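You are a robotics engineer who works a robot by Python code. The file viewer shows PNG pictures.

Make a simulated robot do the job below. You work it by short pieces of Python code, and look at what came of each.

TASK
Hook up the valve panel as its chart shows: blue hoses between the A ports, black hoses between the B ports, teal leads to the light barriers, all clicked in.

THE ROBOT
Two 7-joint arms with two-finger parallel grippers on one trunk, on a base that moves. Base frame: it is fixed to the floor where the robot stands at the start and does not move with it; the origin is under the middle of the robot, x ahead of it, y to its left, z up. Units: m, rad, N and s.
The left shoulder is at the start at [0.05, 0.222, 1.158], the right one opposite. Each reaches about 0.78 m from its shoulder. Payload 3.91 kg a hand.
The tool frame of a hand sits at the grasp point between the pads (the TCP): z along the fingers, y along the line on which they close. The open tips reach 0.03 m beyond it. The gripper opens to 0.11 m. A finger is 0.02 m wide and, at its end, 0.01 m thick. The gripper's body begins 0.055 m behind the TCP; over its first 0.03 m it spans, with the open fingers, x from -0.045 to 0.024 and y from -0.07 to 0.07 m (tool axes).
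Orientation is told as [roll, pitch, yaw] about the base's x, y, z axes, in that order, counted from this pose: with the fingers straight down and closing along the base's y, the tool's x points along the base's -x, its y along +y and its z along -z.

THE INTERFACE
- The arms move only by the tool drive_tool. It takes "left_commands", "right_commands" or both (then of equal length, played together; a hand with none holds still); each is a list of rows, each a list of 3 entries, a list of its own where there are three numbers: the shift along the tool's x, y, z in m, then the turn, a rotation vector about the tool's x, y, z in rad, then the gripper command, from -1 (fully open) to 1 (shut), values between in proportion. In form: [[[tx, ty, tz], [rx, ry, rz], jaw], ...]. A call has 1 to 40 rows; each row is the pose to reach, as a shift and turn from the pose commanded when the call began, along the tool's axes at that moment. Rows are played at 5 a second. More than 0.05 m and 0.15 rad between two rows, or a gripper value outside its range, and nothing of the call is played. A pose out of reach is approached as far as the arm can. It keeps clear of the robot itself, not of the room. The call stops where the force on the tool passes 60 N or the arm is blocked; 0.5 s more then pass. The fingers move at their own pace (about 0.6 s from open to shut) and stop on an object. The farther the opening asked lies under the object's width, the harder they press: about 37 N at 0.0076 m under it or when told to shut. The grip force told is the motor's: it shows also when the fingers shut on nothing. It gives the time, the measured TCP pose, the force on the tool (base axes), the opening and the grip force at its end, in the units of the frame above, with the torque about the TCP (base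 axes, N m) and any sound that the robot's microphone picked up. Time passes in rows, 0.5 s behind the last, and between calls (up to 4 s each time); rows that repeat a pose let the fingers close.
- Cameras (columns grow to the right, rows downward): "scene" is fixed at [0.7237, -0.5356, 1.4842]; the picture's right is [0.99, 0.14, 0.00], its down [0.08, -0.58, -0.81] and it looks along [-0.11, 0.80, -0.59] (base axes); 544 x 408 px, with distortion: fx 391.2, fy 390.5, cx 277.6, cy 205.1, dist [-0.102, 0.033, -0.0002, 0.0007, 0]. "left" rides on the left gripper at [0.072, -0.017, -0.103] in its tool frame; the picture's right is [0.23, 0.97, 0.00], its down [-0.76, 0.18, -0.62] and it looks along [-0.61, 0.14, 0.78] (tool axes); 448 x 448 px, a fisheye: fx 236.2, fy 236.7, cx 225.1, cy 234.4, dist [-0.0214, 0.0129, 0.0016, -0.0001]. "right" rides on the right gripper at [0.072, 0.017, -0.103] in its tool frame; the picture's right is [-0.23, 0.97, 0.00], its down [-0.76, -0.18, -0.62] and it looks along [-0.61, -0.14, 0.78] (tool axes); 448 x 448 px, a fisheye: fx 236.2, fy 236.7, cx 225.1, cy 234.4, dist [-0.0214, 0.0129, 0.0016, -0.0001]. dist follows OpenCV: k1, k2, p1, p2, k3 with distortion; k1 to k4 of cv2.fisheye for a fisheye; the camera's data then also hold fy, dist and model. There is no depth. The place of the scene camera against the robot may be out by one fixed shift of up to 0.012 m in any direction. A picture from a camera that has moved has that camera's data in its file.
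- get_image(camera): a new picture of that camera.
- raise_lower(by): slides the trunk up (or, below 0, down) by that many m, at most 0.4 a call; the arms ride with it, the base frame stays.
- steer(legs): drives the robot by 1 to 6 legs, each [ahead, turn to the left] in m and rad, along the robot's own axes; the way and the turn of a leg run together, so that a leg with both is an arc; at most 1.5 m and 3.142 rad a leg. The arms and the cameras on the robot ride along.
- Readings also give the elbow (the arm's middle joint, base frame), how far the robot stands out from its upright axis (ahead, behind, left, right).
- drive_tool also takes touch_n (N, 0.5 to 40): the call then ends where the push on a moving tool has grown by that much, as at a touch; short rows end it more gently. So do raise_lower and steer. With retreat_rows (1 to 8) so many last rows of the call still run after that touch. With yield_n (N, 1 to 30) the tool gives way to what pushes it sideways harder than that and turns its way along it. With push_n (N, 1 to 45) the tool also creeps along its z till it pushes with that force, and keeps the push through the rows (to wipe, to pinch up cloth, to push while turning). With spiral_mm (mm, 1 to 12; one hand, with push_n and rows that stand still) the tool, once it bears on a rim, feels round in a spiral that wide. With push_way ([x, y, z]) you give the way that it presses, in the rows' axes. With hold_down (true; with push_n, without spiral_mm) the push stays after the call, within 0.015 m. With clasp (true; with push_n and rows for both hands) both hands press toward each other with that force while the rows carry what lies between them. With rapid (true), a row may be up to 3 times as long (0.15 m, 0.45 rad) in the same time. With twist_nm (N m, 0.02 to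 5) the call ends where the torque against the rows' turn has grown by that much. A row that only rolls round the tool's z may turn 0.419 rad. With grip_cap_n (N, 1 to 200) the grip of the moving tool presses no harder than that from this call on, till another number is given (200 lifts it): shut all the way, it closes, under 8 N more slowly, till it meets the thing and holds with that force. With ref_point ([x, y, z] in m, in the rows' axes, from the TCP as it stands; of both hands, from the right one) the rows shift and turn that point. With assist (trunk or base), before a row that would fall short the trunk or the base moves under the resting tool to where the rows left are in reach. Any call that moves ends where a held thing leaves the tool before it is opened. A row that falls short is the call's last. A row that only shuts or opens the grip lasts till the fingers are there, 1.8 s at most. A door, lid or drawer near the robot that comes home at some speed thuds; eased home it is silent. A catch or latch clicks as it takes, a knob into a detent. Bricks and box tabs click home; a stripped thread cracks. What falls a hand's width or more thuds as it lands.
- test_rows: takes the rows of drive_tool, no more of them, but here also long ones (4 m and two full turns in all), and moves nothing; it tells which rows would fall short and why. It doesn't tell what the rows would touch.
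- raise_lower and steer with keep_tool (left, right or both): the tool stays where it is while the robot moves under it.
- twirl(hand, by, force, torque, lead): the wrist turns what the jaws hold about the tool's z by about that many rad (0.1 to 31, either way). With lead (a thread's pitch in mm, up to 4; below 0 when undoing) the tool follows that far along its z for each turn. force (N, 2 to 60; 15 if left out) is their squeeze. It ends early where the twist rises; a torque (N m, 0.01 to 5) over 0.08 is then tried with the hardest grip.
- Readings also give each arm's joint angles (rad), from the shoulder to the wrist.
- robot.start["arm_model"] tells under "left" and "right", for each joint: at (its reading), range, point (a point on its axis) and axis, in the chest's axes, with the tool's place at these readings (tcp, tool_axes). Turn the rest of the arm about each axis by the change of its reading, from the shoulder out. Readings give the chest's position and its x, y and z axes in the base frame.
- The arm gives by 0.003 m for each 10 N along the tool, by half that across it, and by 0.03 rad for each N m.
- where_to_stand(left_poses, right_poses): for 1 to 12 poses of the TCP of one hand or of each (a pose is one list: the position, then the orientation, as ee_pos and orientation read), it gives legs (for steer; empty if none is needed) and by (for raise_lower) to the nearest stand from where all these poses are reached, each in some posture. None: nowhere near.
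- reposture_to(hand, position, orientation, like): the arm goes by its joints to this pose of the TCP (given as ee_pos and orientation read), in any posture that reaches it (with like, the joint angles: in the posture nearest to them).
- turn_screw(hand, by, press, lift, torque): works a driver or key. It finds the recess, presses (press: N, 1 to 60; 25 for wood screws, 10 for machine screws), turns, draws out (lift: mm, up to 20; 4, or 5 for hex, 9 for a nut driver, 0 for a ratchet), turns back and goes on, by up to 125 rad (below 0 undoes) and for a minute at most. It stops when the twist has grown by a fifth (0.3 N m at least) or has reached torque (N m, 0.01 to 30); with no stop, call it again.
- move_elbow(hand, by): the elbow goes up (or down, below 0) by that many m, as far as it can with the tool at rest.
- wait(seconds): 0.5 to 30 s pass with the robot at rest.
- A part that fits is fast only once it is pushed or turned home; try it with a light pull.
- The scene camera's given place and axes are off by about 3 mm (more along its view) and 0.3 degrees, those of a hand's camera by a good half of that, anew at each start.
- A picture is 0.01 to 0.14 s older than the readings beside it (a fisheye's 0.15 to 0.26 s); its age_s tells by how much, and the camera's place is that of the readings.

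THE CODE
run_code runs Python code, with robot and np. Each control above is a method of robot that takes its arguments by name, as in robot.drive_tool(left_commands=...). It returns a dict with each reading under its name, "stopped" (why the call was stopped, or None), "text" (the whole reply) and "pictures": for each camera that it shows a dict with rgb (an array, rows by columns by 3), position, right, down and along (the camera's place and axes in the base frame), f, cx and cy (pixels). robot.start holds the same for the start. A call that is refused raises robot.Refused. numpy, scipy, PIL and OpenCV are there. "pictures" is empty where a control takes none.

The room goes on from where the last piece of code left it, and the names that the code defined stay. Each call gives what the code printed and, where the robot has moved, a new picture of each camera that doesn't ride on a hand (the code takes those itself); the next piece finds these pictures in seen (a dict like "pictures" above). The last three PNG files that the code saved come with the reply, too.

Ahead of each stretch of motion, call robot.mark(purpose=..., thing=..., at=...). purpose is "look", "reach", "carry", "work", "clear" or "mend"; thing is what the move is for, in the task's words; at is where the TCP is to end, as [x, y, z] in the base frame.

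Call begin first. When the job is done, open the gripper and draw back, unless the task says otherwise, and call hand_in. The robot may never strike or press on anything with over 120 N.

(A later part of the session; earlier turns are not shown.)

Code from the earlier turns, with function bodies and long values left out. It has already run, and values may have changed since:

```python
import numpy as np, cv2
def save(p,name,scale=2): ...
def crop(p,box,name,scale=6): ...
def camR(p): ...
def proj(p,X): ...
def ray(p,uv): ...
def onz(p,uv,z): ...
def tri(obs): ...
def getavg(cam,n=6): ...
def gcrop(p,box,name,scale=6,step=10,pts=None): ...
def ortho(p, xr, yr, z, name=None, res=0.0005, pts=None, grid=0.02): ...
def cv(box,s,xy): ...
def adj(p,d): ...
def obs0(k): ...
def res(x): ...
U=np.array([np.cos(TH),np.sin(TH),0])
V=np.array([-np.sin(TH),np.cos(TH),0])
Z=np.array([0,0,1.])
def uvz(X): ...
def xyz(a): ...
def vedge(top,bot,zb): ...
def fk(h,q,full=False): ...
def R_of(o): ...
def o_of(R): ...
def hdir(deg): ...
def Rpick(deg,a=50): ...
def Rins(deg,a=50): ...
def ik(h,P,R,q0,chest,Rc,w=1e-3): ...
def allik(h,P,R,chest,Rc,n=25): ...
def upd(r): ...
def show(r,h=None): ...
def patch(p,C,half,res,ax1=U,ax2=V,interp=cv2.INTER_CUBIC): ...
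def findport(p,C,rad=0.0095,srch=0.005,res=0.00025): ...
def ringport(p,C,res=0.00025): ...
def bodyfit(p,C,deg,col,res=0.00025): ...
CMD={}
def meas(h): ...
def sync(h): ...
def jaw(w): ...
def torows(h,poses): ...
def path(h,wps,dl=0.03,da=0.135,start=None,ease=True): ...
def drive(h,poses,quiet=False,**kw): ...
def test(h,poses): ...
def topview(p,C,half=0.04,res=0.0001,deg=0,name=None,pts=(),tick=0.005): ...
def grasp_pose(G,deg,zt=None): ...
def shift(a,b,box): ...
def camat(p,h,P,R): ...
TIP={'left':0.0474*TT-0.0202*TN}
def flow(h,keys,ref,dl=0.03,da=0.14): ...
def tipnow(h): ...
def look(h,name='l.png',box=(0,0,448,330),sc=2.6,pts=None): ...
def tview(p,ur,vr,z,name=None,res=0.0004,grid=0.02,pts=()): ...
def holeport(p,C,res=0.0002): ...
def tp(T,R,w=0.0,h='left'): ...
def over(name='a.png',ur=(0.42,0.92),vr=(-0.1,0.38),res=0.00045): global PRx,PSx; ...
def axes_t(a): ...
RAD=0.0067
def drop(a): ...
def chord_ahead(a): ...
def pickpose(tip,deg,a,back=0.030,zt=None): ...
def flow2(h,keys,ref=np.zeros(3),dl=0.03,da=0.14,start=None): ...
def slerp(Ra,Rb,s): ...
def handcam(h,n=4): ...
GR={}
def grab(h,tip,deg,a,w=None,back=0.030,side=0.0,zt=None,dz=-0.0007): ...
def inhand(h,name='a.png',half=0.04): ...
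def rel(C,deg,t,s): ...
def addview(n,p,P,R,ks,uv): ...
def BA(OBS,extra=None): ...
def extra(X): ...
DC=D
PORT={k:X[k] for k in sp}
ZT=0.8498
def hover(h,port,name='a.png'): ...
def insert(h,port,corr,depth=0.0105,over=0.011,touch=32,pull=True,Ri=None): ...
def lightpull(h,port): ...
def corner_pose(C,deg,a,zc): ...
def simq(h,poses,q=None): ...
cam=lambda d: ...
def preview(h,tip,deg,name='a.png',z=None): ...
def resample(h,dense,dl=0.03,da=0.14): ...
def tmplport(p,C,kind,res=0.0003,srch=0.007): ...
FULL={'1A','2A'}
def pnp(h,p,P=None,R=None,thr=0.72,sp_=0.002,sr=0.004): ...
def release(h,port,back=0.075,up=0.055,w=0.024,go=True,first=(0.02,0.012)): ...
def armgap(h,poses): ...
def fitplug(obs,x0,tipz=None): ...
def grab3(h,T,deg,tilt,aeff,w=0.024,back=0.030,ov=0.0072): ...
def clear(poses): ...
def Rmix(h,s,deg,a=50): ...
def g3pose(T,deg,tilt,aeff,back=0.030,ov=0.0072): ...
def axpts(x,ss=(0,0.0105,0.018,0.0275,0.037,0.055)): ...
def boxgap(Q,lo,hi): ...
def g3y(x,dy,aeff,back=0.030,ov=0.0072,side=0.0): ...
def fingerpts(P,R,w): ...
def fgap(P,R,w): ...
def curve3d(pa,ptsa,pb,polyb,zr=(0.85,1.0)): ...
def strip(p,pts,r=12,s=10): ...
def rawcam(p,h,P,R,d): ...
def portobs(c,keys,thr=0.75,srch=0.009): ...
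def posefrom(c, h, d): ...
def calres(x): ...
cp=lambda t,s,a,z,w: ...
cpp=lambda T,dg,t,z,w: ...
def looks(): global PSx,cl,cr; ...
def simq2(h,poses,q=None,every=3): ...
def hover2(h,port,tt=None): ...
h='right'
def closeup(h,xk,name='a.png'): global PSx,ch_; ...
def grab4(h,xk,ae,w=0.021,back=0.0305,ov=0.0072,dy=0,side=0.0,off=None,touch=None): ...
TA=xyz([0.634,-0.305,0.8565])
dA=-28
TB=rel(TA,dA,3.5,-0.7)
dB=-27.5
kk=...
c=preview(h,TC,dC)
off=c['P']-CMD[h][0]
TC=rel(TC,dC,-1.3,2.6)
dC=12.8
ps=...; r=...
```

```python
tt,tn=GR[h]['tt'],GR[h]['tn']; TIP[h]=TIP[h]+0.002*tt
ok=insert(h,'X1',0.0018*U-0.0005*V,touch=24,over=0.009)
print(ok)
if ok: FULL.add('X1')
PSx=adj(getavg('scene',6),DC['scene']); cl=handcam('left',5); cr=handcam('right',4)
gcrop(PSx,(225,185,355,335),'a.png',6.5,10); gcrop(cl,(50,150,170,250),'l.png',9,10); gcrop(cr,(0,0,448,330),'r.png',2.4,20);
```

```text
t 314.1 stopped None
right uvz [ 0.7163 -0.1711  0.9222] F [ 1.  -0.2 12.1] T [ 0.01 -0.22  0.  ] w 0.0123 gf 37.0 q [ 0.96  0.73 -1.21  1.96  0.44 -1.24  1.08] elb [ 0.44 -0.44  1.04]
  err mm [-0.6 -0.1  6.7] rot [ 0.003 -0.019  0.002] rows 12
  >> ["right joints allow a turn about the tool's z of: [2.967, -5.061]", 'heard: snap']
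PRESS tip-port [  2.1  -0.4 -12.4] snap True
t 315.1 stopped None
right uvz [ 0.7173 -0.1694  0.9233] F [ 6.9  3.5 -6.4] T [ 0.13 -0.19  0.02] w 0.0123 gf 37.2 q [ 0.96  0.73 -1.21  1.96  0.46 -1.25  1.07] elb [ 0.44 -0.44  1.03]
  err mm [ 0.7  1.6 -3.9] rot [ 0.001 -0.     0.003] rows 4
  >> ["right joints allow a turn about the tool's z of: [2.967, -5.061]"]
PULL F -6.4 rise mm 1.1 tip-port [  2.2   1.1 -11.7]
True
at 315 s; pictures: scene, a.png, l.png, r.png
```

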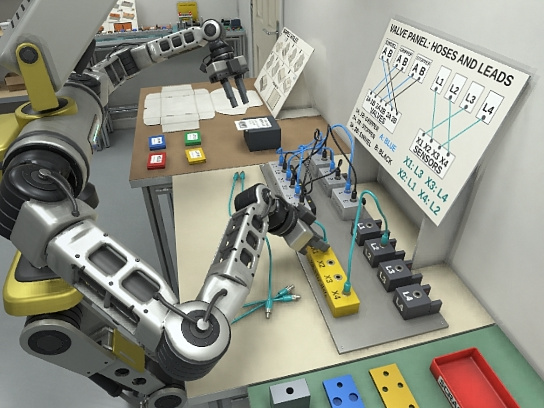

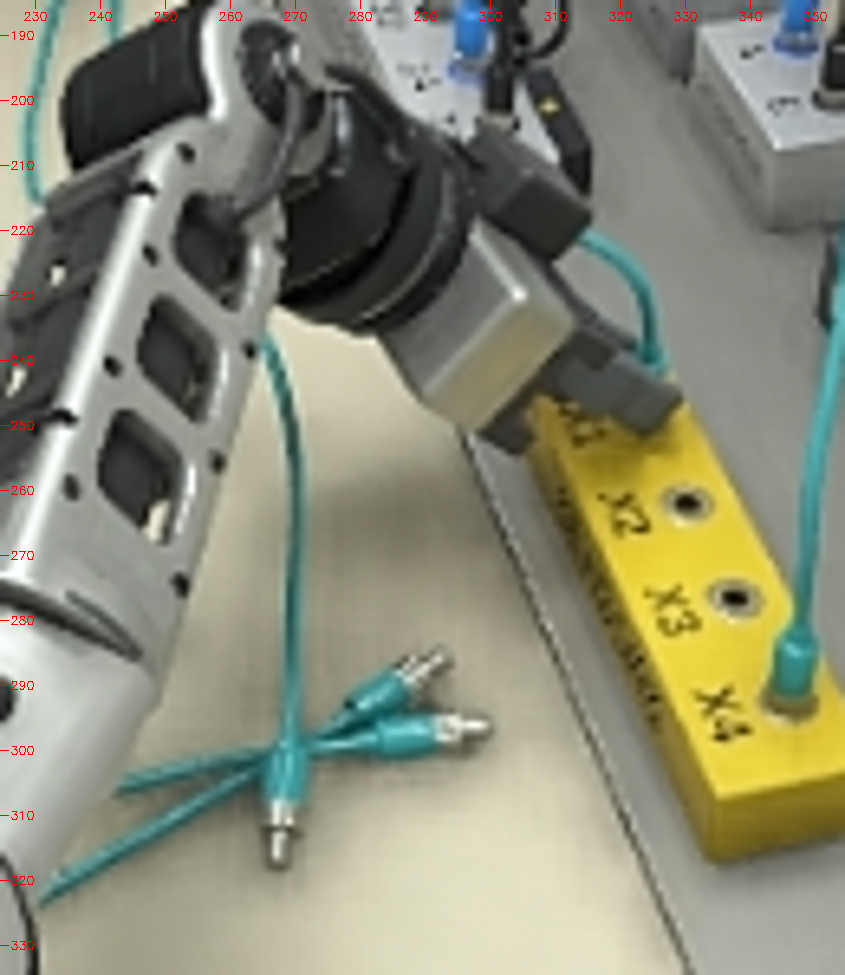

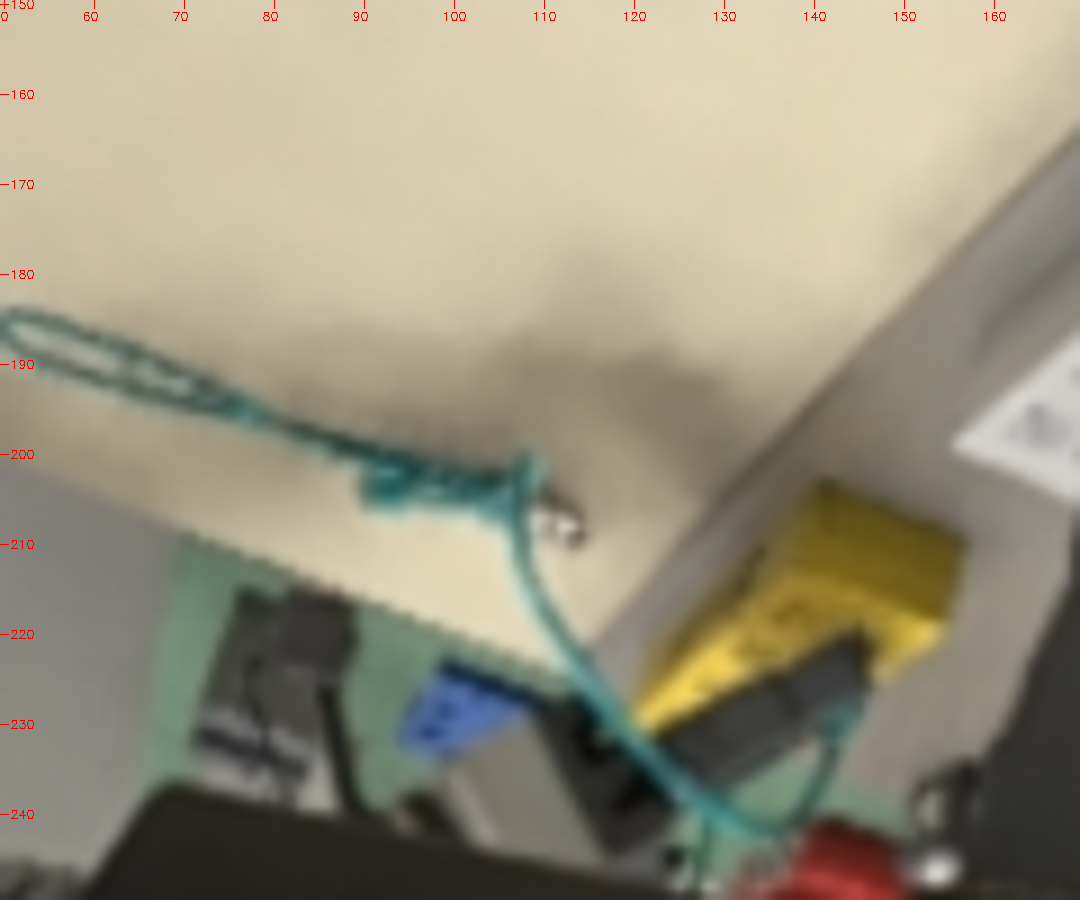

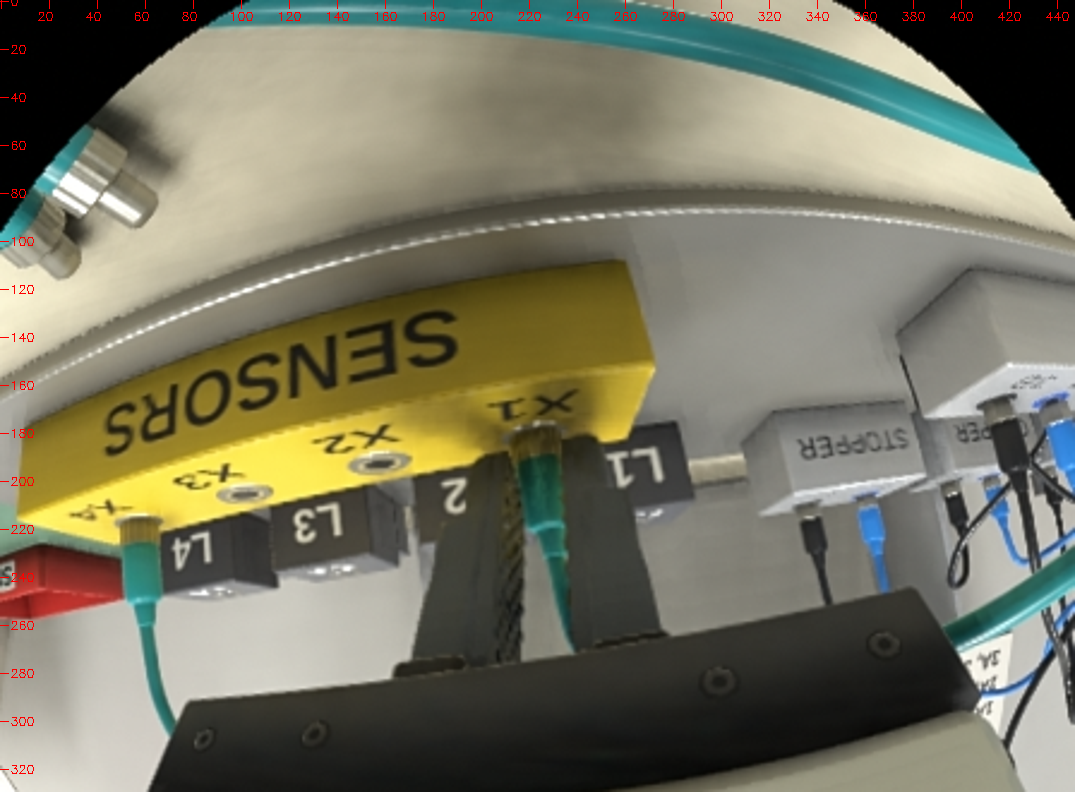

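```python
obs=[(PSx,0.0,(267.2,317.8),0.8),(PSx,0.018,(268.2,308),0.5),(PSx,0.0365,(268.9,299),0.6),(PSx,0.06,(269.4,288),1.5),(cl,0.0275,(92.3,204),1.0)]
xk=fitplug(obs,[0.58,-0.29,0.854,255,15],tipz=ZT+0.0045)
for ae in (42,45):
    Pg,Rg,tipv=g3y(xk,0,ae); print(uvz(Pg),fgap(Pg,Rg,0.022))
Pn=GR[h]['Pn']; Ri=CMD[h][1]; w=0.020; d=hdir(8); Ph=Pg+0.04*Z-0.004*hdir(xk[3])
keys=[(Pn-0.018*d+0.013*Z,Ri,w),(xyz([0.655,-0.195,0.96]),slerp(Ri,Rg,0.3),0.026),(xyz([0.61,-0.235,0.95]),slerp(Ri,Rg,0.75),0.026),(Ph,Rg,0.028)]
ps=[(Pn,Ri,w),(Pn,Ri,w)]+flow2(h,keys,dl=0.022,start=(Pn,Ri,w))
test(h,ps+[(Pg,Rg,0.024)]); simq(h,ps+[(Pg,Rg,0.024)]); clear(ps)
```

```text
[  0.579   -0.2916   0.853  251.7686  20.5463] [ 0.2 -1.  -0.3  0.3 -0.3  0.4  0.1  0.1  0.9  1.2 -0.3]
[ 0.5893 -0.2603  0.8886] {'valve': 236.7, 'plate': 71.0, 'table': 7.2, 'sens': 78.8}
[ 0.5896 -0.2593  0.8882] {'valve': 233.2, 'plate': 70.7, 'table': 7.0, 'sens': 77.9}
18 every row is in reach
0 [ 0.96  0.73 -1.21  1.96  0.46 -1.25  1.07] 0.0 [ 0.44 -0.44  1.04]
4 [ 1.07  0.81 -1.19  2.09  0.75 -1.41  0.87] 0.0 [ 0.44 -0.46  1.07]
8 [ 1.2   0.82 -1.21  2.04  1.13 -1.65  0.44] 0.0 [ 0.45 -0.46  1.09]
12 [ 1.27  0.76 -1.32  1.93  1.29 -1.9   0.08] 0.0 [ 0.47 -0.45  1.1 ]
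16 [ 1.3   0.71 -1.44  1.86  1.31 -2.01 -0.12] 0.0 [ 0.48 -0.44  1.1 ]
17 [ 1.23  0.71 -1.49  1.83  1.23 -1.93 -0.13] 0.0 [ 0.47 -0.44  1.09]
chart gap [0.212 0.212 0.217 0.225 0.233 0.239 0.24  0.24  0.24  0.239 0.238 0.238 0.245 0.242 0.244 0.242 0.242]
lowest body [0.922 0.922 0.934 0.953 0.973 0.986 0.99  0.993 0.995 0.996 0.998 0.993 0.988 0.978 0.965 0.96  0.959]
at 315 s; pictures: scene
```

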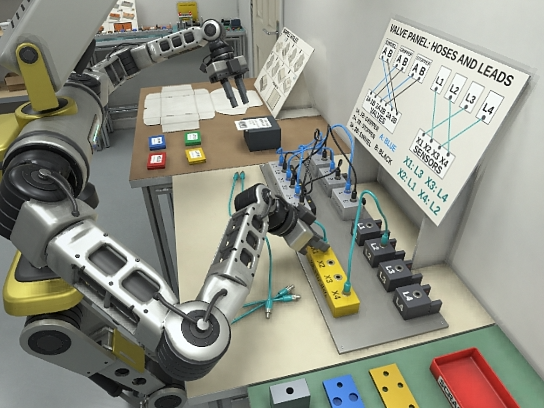

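```python
Pg,Rg,tipv=g3y(xk,0,42); Ph=Pg+0.036*Z-0.004*hdir(xk[3])
keys=[(Pn-0.018*d+0.013*Z,Ri,w),(xyz([0.655,-0.195,0.96]),slerp(Ri,Rg,0.3),0.026),(xyz([0.61,-0.235,0.947]),slerp(Ri,Rg,0.75),0.026),(Ph,Rg,0.028)]
ps=[(Pn,Ri,w),(Pn,Ri,w)]+flow2(h,keys,dl=0.022,start=(Pn,Ri,w))
robot.mark(purpose='clear',thing='plug in X1',at=list(ps[3][0])); drive(h,ps[:4],quiet=True)
robot.mark(purpose='reach',thing='free plug of the teal lead',at=list(ps[-1][0])); drive(h,ps[4:])
closeup(h,xk)
```

```text
t 319.5 stopped None
right uvz [ 0.5887 -0.2568  0.9241] F [-0.   0.4  0. ] T [-0.01  0.01  0.  ] w 0.0277 gf 0.1 q [ 1.45  0.75 -1.63  1.89  1.4  -1.83 -0.09] elb [ 0.48 -0.44  1.14]
  err mm [-1.9 -0.3 -0.5] rot [ 0.001 -0.     0.   ] rows 12
  >> ["right joints allow a turn about the tool's z of: [3.142, -2.793]"]
at 320 s; pictures: scene, l.png, a.png
```

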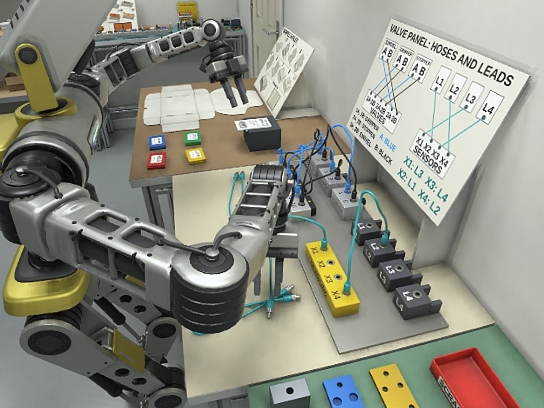

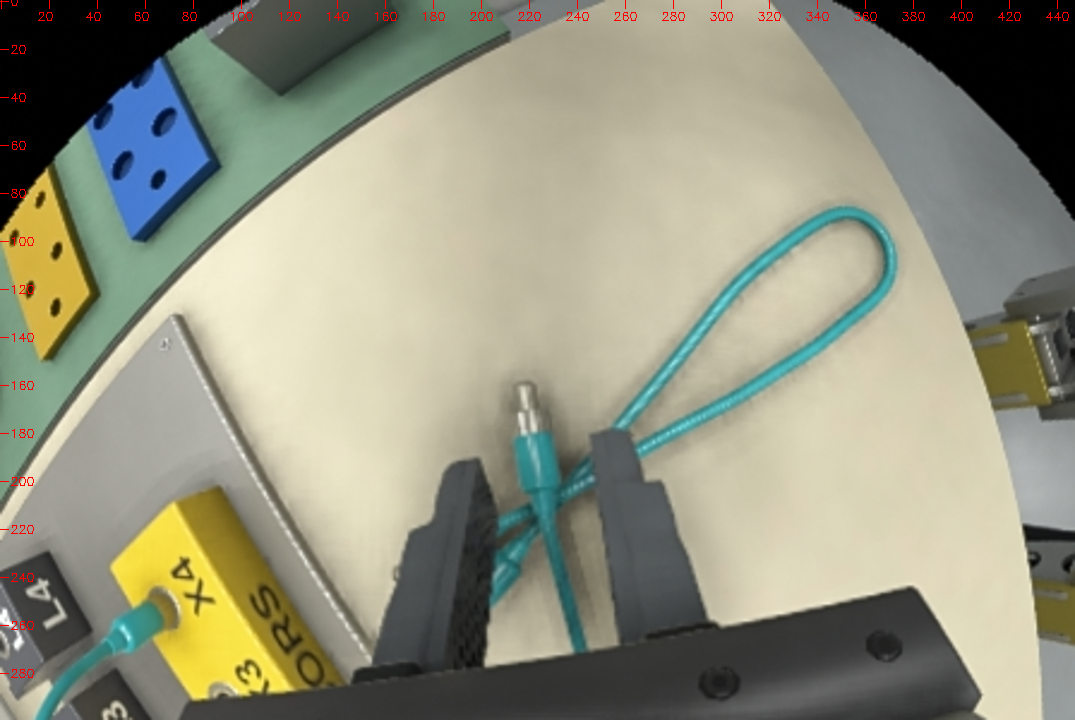

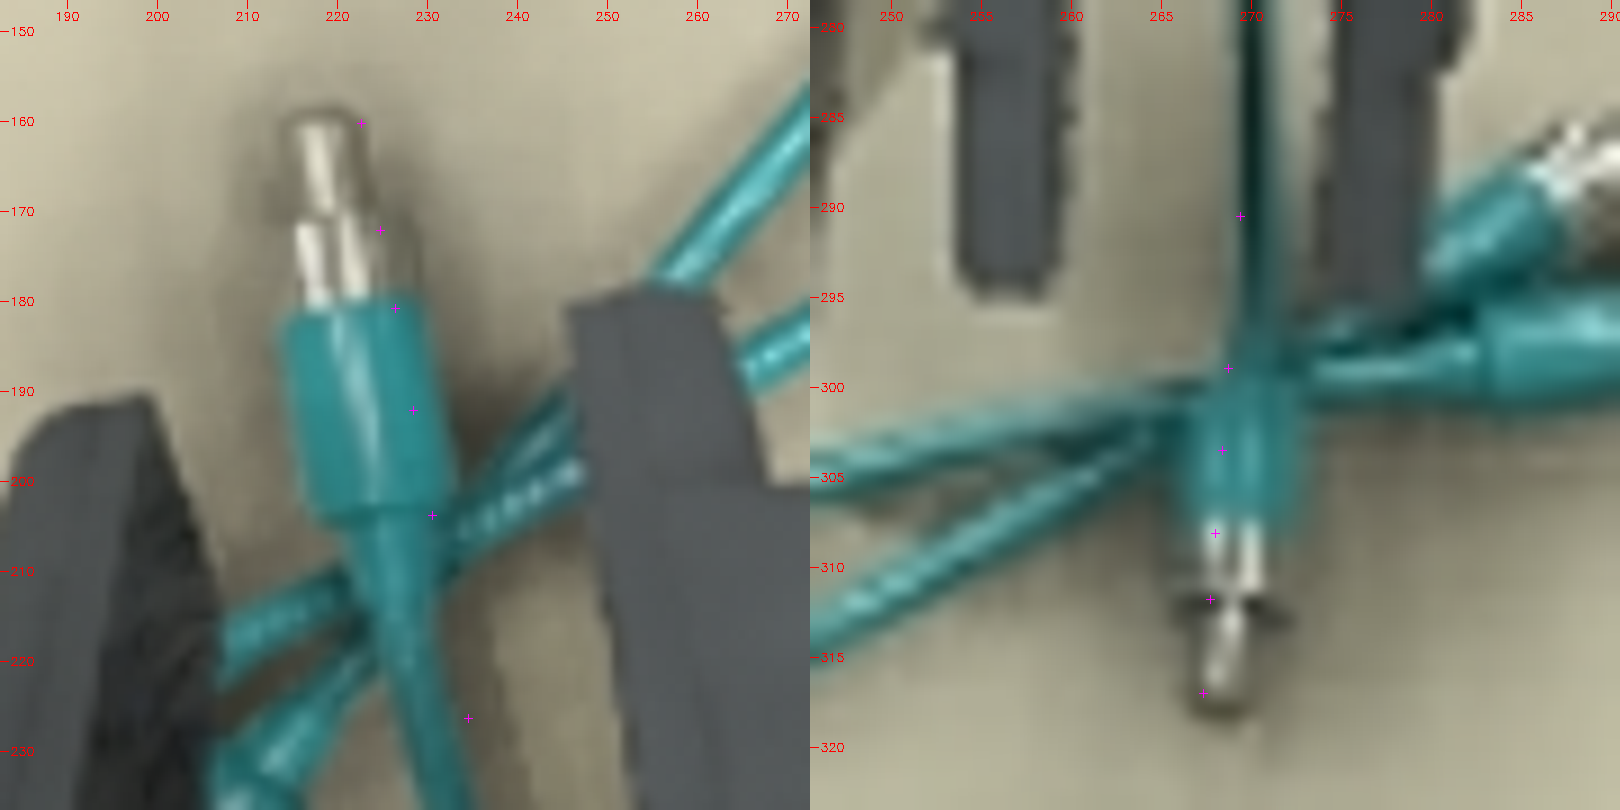

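```python
obs=[(ch_,0.0,(218.3,158.4),0.7),(ch_,0.018,(221.4,180.3),0.7),(ch_,0.037,(225.5,203.5),0.9),(ch_,0.055,(230.8,227),2.5),(PSx,0.0,(268.2,318),0.8),(PSx,0.018,(269.1,308),0.5),(PSx,0.0365,(269.8,299),0.6),(PSx,0.06,(270.2,288),1.5)]
xk=fitplug(obs,xk,tipz=ZT+0.0042)
r=grab4(h,xk,43,ov=0.0058,touch=4,w=0.021)
Pm,Rm=meas(h); print('tip by reading',(Rm.T@(xyz(xk[:3])-Pm)*1000).round(1),(TIP[h]*1000).round(1))
```

```text
[  0.5814  -0.2938   0.854  251.5495  21.9204] [ 0.2  1.4  0.8 -0.7  0.4 -0.8 -0.4 -0.5  0.8 -0.8  0.9  0.8  0.7  0.6  0.6  0.1  1.2]
[ 0.5917 -0.2631  0.8918] {'valve': 239.7, 'plate': 70.1, 'table': 10.4, 'sens': 77.9}
t 321.3 stopped None
right uvz [ 0.5916 -0.2618  0.8907] F [ 0.8  0.1 -0.7] T [ 0.01 -0.    0.01] w 0.0209 gf 0.2 q [ 1.39  0.75 -1.66  1.86  1.34 -1.77 -0.12] elb [ 0.48 -0.44  1.12]
  err mm [-0.9  0.9 -1.6] rot [-0.005  0.003  0.007] rows 5
  >> ["right joints allow a turn about the tool's z of: [3.142, -2.793]"]
t 321.8 stopped None
right uvz [ 0.5917 -0.2619  0.8907] F [-0.2  0.4  1.7] T [-0.03  0.    0.01] w 0.0122 gf 36.8 q [ 1.39  0.75 -1.66  1.86  1.34 -1.77 -0.11] elb [ 0.48 -0.45  1.12]
  err mm [-0.8  0.8 -1.6] rot [ 0.001  0.002 -0.   ] rows 1
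  >> ["right joints allow a turn about the tool's z of: [3.142, -2.793]"]
tip by reading [18.1 -0.5 46.3] [16.6  0.  46.9]
at 322 s; pictures: scene, a.png
```

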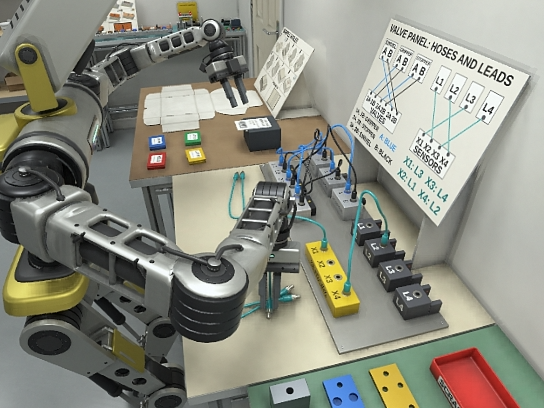

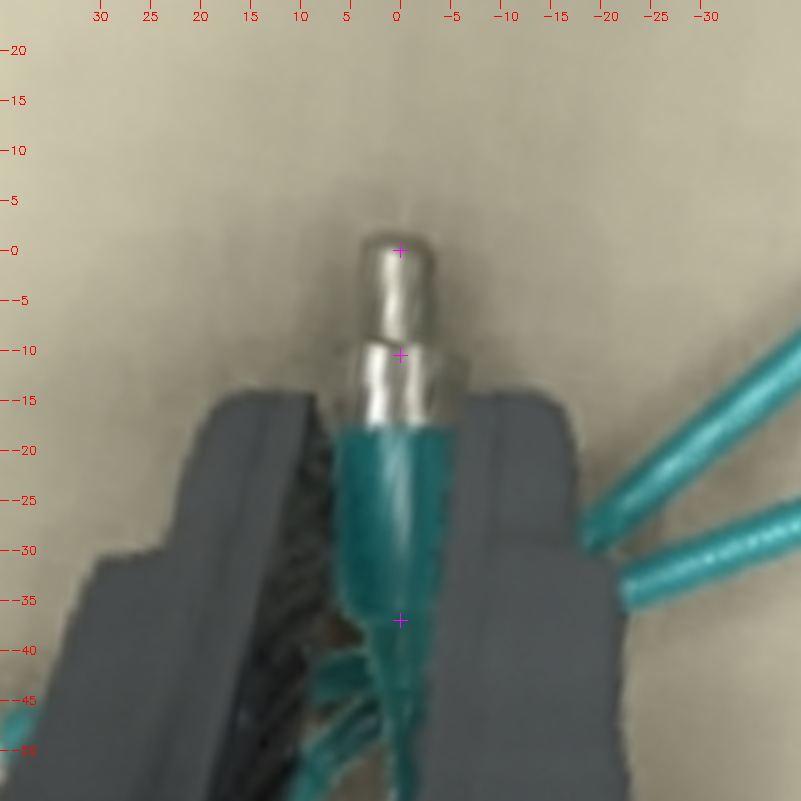

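```python
tt,tn=GR[h]['tt'],GR[h]['tn']; TIP[h]=TIP[h]+0.0015*tt+0.001*tn+0.0001*np.cross(tn,tt)
Pp=PORT['L3']; Ri=Rins(-12,43); Rg=CMD[h][1]
keys=[(xyz([0.581,-0.293,0.878]),slerp(Rg,Ri,0.05),0),(xyz([0.615,-0.265,0.915]),slerp(Rg,Ri,0.45),0),(xyz([0.695,-0.238,0.932]),slerp(Rg,Ri,0.92),0),(xyz([0.785,-0.243,0.934]),Ri,0),(Pp+0.032*Z-0.012*U+0.006*V,Ri,0),(Pp+0.016*Z,Ri,0)]
ps=flow2(h,keys,ref=TIP[h],dl=0.024)
test(h,ps); clear(ps)
robot.mark(purpose='carry',thing='teal lead plug to light barrier L3',at=list(ps[-1][0]))
drive(h,ps); e,cc=hover2(h,'L3')
```

```text
22 every row is in reach
chart gap [0.244 0.25  0.256 0.251 0.255 0.26  0.265 0.267 0.267 0.265 0.263 0.255 0.241 0.219 0.196 0.173 0.114 0.092 0.07  0.051 0.047 0.047]
lowest body [0.952 0.969 0.981 0.989 0.995 0.997 0.998 0.999 1.    1.    0.998 0.989 0.982 0.979 0.977 0.975 0.974 0.973 0.971 0.961 0.954 0.953]
t 326.5 stopped None
right uvz [ 0.8432 -0.2662  0.9584] F [-0.3 -0.1  0.2] T [-0.    0.02  0.02] w 0.0122 gf 36.5 q [ 1.3   0.66 -1.41  1.44  0.62 -1.12  1.17] elb [ 0.49 -0.43  1.1 ]
  err mm [-1.2  0.6 -0. ] rot [ 0.    -0.002  0.005] rows 22
  >> ["right joints allow a turn about the tool's z of: [2.967, -4.712]"]
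pnp [('L3', 0.77)] vs cmd mm [-0.8  0.8 -0.8] mrad [0.1 0.1 0. ] res [0.04] sd [1.8 0.7 1. ]
tip-port [-0.8  0.9 15.2]
at 327 s; pictures: scene, l.png, a.png
```

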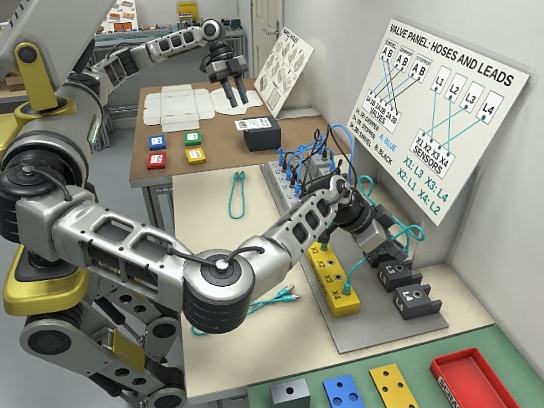

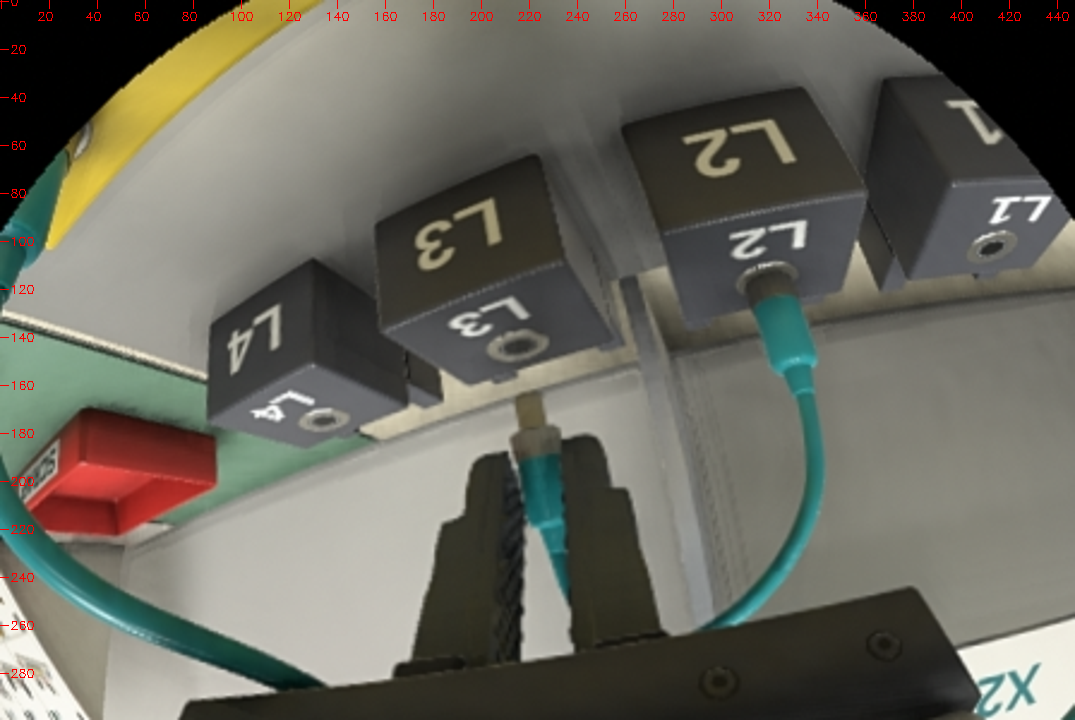

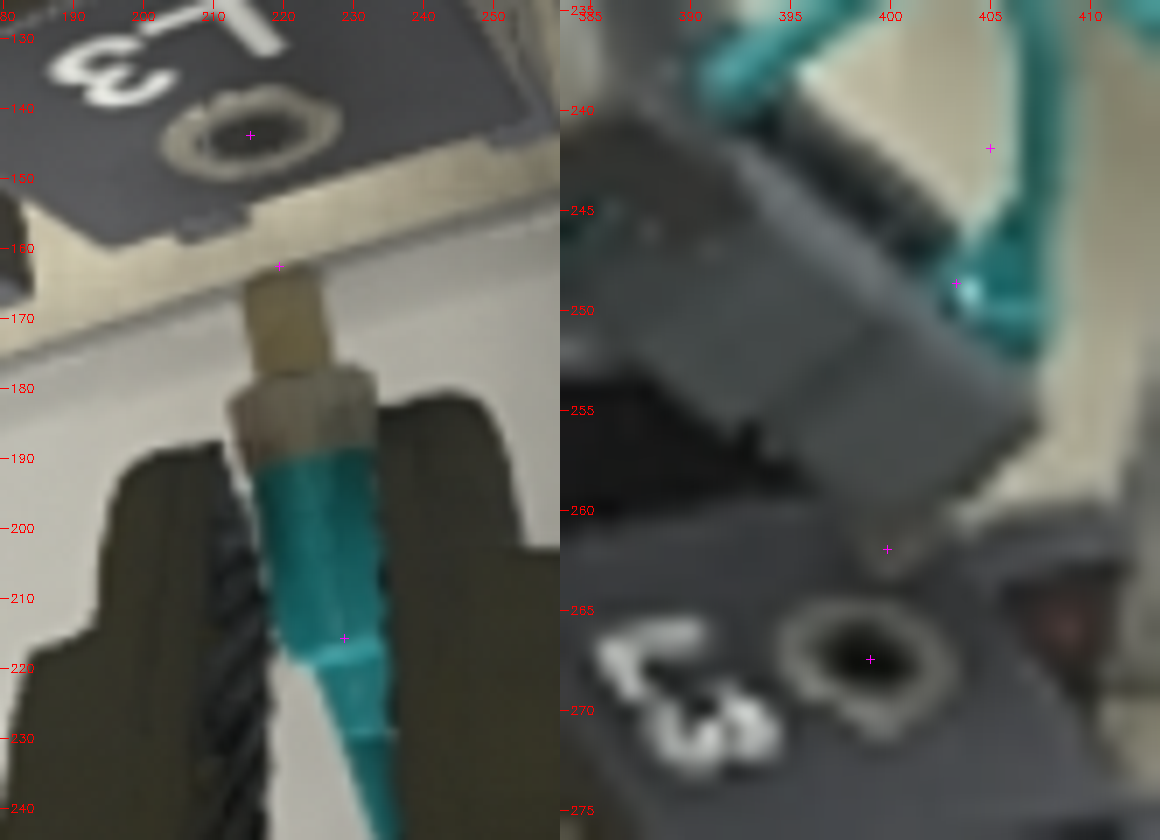

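```python
a2=38.8; tt,tn=axes_t(a2); GR[h].update(a=a2,tt=tt,tn=tn); Ri=Rins(-12,a2)
Pp=PORT['L3']+0.0*U-0.0009*V
ps=[tp(Pp+0.0135*Z,slerp(CMD[h][1],Ri,0.7),h=h),tp(Pp+0.011*Z,Ri,h=h),tp(Pp+0.0108*Z,Ri,h=h)]
clear(ps+[tp(Pp-0.0105*Z,Ri,h=h)])
robot.mark(purpose='carry',thing='teal lead plug to light barrier L3',at=list(ps[-1][0]))
drive(h,ps); e,cc=hover2(h,'L3')
```

```text
chart gap [0.049 0.049 0.049 0.049]
lowest body [0.942 0.936 0.936 0.915]
t 327.3 stopped None
right uvz [ 0.8406 -0.2663  0.9514] F [-0.2 -0.   0.5] T [-0.05  0.02 -0.01] w 0.0122 gf 36.9 q [ 1.26  0.68 -1.42  1.49  0.5  -1.09  1.25] elb [ 0.48 -0.43  1.09]
  err mm [-0.6  0.8 -0.1] rot [ 0.004 -0.004  0.006] rows 3
  >> ["right joints allow a turn about the tool's z of: [2.967, -4.887]"]
no ports
tip-port [-0.2 -0.4 10.8]
at 327 s; pictures: scene, l.png, a.png
```

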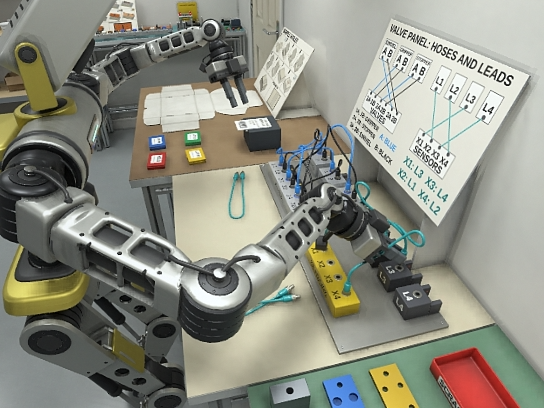

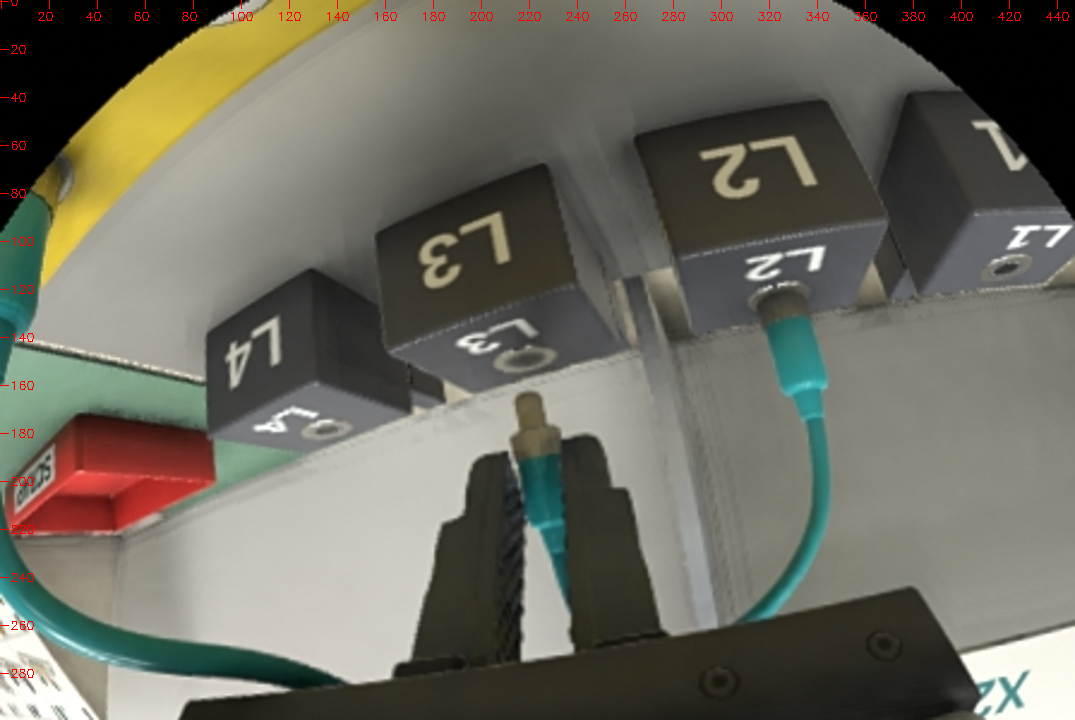

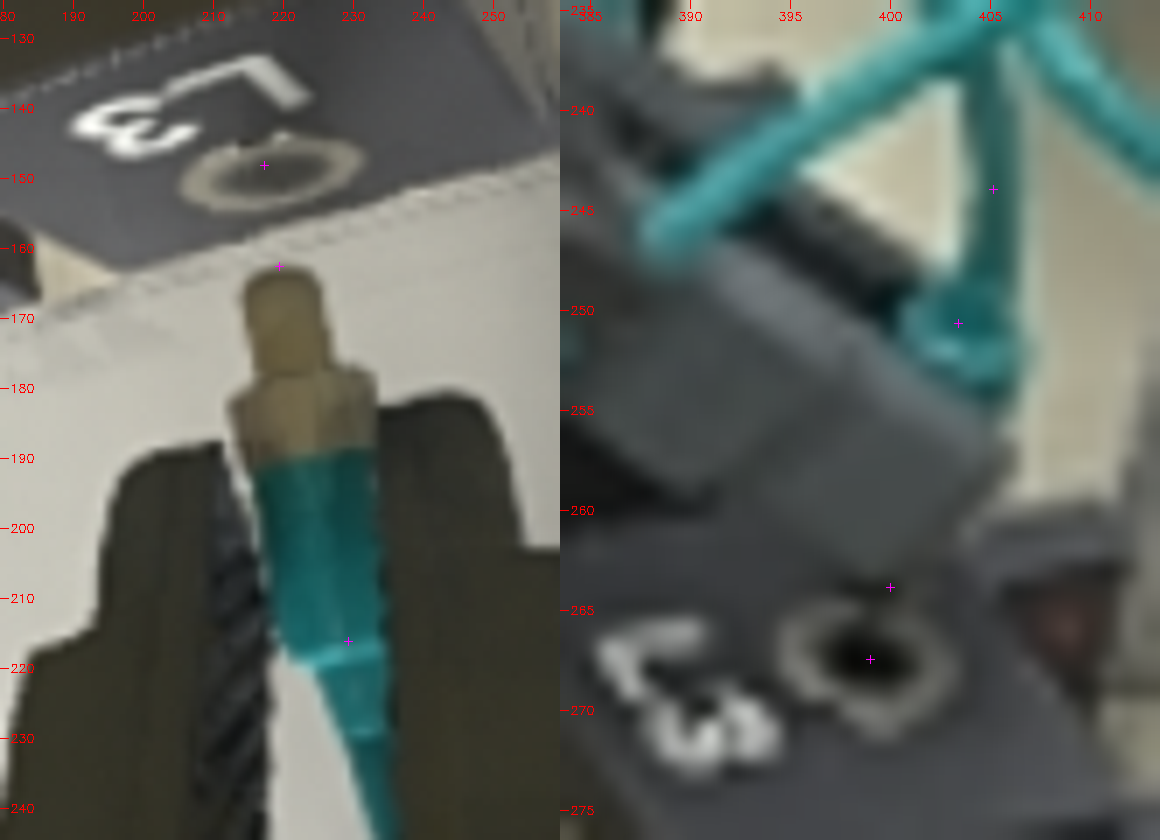

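```python
ok=insert(h,'L3',-0.0005*U-0.0001*V,touch=24,over=0.009)
print(ok)
if ok: FULL.add('L3')
PSx=adj(getavg('scene',6),DC['scene']); gcrop(PSx,(290,160,440,320),'l.png',6,10);
```

```text
t 329.8 stopped None
right uvz [ 0.841  -0.2652  0.929 ] F [ 0.3  0.7 11.6] T [-0.05 -0.24  0.04] w 0.0122 gf 37.2 q [ 1.22  0.67 -1.45  1.46  0.43 -1.04  1.31] elb [ 0.48 -0.43  1.09]
  err mm [0.4 1.  7.8] rot [ 0.003 -0.02   0.007] rows 11
  >> ["right joints allow a turn about the tool's z of: [2.967, -4.887]", 'heard: snap']
PRESS tip-port [  0.8   1.2 -11.2] snap True
t 330.8 stopped None
right uvz [ 0.8411 -0.264   0.9303] F [ 2.5  1.3 -5. ] T [0.12 0.09 0.09] w 0.0122 gf 37.4 q [ 1.23  0.66 -1.44  1.46  0.47 -1.07  1.28] elb [ 0.48 -0.43  1.09]
  err mm [ 0.3  1.7 -3.7] rot [-0.     0.006  0.002] rows 4
  >> ["right joints allow a turn about the tool's z of: [2.967, -4.887]"]
PULL F -5.0 rise mm 1.3 tip-port [ -0.3   2.2 -10.5]
True
at 331 s; pictures: scene, l.png
```

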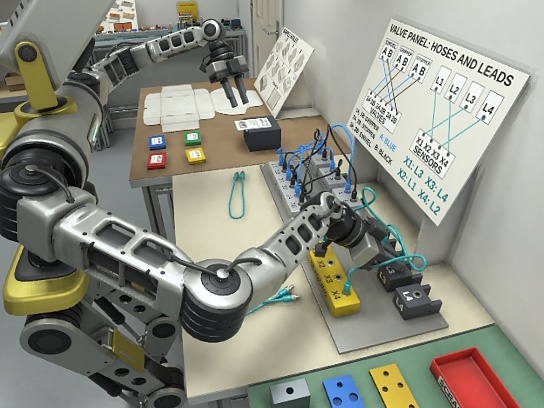

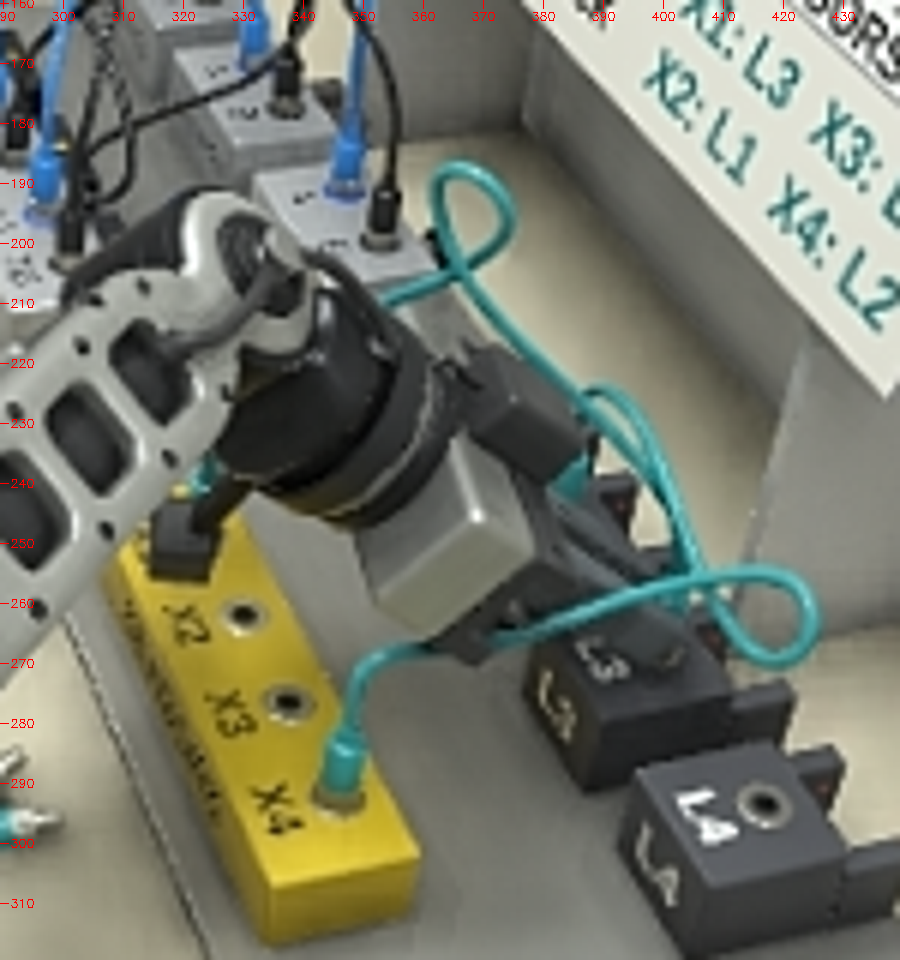

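```python
TA=xyz([0.656,-0.261,0.8565]); dA=3
Ph,Rh=corner_pose(rel(TA,dA,-34,6),dA,45,ZT+0.04)
Pn=GR[h]['Pn']; Ri=CMD[h][1]; w=0.0195; zt=Ri[:,2]
keys=[(Pn-0.022*zt,Ri,w),(Pn-0.06*zt+0.004*V,Ri,w),(xyz([0.735,-0.238,0.98]),Rmix(h,0.98,-10,41),w),(xyz([0.665,-0.24,0.965]),Rmix(h,0.7,-6,43),0.026),(xyz([0.63,-0.25,0.945]),Rmix(h,0.35,-2,45),0.032),(Ph,Rh,0.036)]
ps=[(Pn,Ri,w),(Pn,Ri,w)]+flow2(h,keys,dl=0.022,start=(Pn,Ri,w))
test(h,ps)
robot.mark(purpose='clear',thing='plug in L3',at=list(ps[7][0])); r=drive(h,ps[:8])
if np.linalg.norm(r[h+'_contact_force'])<2.5:
    robot.mark(purpose='reach',thing='plug of the third teal lead',at=list(Ph)); drive(h,ps[8:])
    c=preview(h,TA,dA); gcrop(c,(0,0,448,300),'l.png',2.4,20)
```

```text
33 every row is in reach
t 333.0 stopped None
right uvz [ 0.7311 -0.2382  0.9798] F [0.5 0.2 0.3] T [0.02 0.02 0.02] w 0.0196 gf 0.1 q [ 1.28  0.85 -1.44  2.    0.52 -1.37  1.31] elb [ 0.45 -0.47  1.11]
  err mm [-0.5 -0.6 -0.2] rot [ 0.001 -0.     0.005] rows 8
  >> ["right joints allow a turn about the tool's z of: [2.967, -4.887]"]
t 338.8 stopped None
right uvz [ 0.6057 -0.2569  0.9178] F [ 0.  -0.8  0.2] T [-0.01 -0.01 -0.03] w 0.0353 gf 0.5 q [ 1.65  1.12 -2.16  2.4   0.33 -1.12 -1.49] elb [ 0.39 -0.52  1.16]
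  err mm [-1.9  0.6 -0.3] rot [-0.005 -0.003  0.003] rows 25
  >> ["right joints allow a turn about the tool's z of: [4.887, -1.745]"]
hand-cmd [-0.3  0.6  0.3]
at 339 s; pictures: scene, a.png, l.png
```

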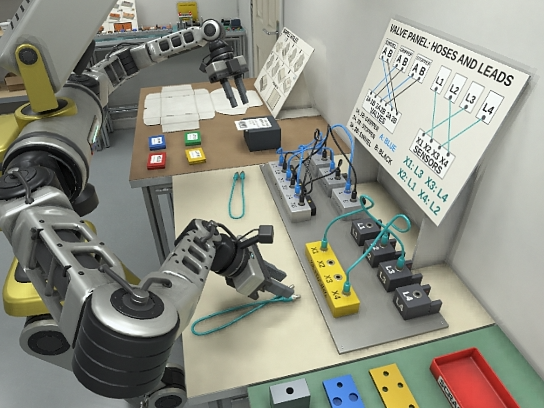

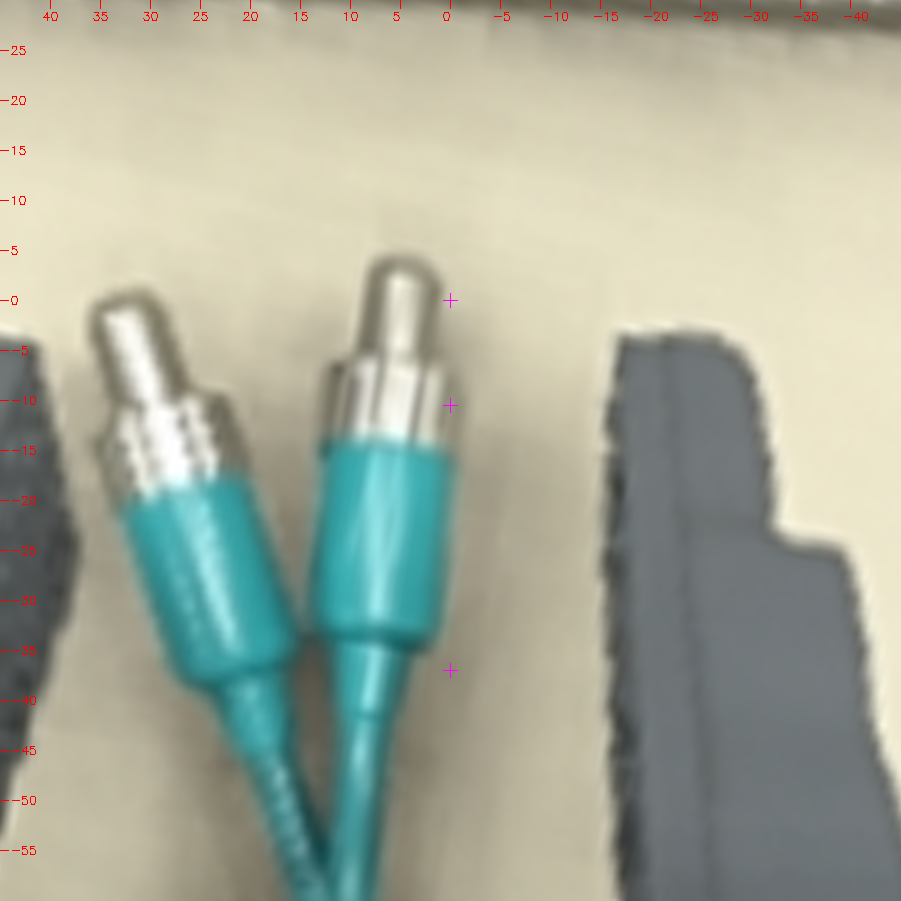

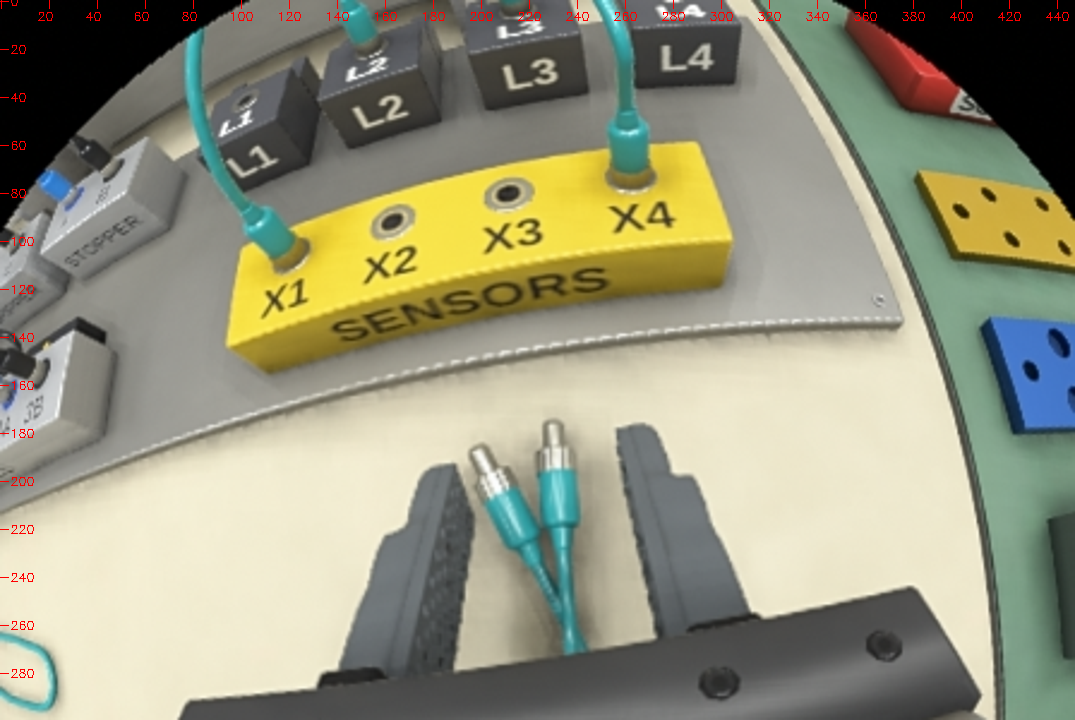

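```python
off=c['P']-CMD[h][0]; CMD[h]=(CMD[h][0]+off*0.6,CMD[h][1])
TB=rel(TA,dA,4.5,4.5); dB=-1.5; TC=rel(TB,dB,-2,-28); dC=-8
robot.mark(purpose='reach',thing='plug of the third teal lead',at=list(cpp(TB,dB,-0.8,0.0012,0)[0]))
ps=flow2(h,[cpp(TB,dB,-6,0.022,0.016),cpp(TB,dB,-1,0.011,0.013),cpp(TB,dB,-0.8,0.0014,0.013)],dl=0.014)
r=drive(h,ps)
if np.linalg.norm(r[h+'_contact_force'])<5:
    r=drive(h,[cpp(TB,dB,-0.8,0.0014,0.0)])
    if 0.0055<r[h+'_width']<0.009:
        robot.mark(purpose='carry',thing='plug of the third teal lead, to where its body can be gripped',at=list(cpp(TC,dC,-0.8,0.002,0)[0]))
        drive(h,[cpp(0.8*TB+0.2*TC,-3,-0.8,0.007,0),cpp(0.35*TB+0.65*TC,-6,-0.8,0.008,0),cpp(TC,dC,-0.8,0.003,0),cpp(TC,dC,-0.8,0.002,0)],quiet=True)
        robot.mark(purpose='reach',thing='plug of the third teal lead',at=list(cpp(TC,dC,-30,0,0)[0]))
        drive(h,[cpp(TC,dC,-0.8,0.002,0.024),cpp(TC,dC,-2,0.0025,0.024),cpp(TC,dC,-16,0.003,0.024),cpp(TC,dC,-28,0.002,0.024),cpp(TC,dC,-29,0.0015,0.024)])
    c=preview(h,TC,dC)
```

```text
t 340.4 stopped None
right uvz [ 0.6446 -0.2569  0.8782] F [0.3 0.4 0.8] T [0.01 0.05 0.01] w 0.0128 gf 0.0 q [ 1.53  0.98 -2.13  2.2   0.3  -1.1  -1.38] elb [ 0.43 -0.5   1.15]
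  err mm [-0.7 -1.  -1.3] rot [-0.001 -0.003 -0.005] rows 6
  >> ["right joints allow a turn about the tool's z of: [6.109, -1.92]"]
t 341.0 stopped None
right uvz [ 0.6445 -0.2568  0.8783] F [-0.1  0.5  0.6] T [-0.03  0.03 -0.02] w 0.0059 gf 37.1 q [ 1.53  0.98 -2.13  2.2   0.3  -1.1  -1.38] elb [ 0.43 -0.49  1.15]
  err mm [-0.8 -1.  -1.2] rot [-0.001 -0.003 -0.005] rows 1
  >> ["right joints allow a turn about the tool's z of: [6.109, -1.92]"]
t 343.8 stopped None
right uvz [ 0.6136 -0.2779  0.8784] F [-0.1 -0.1 -0.6] T [ 0.01 -0.02  0.03] w 0.0242 gf 0.1 q [ 1.5   1.06 -2.13  2.29  0.25 -1.22 -1.31] elb [ 0.41 -0.51  1.14]
  err mm [-1.2  0.3 -1.2] rot [-0.    -0.004  0.002] rows 5
  >> ["right joints allow a turn about the tool's z of: [5.934, -1.92]"]
hand-cmd [ 0.1  0.  -0.2]
at 344 s; pictures: scene, a.png
```

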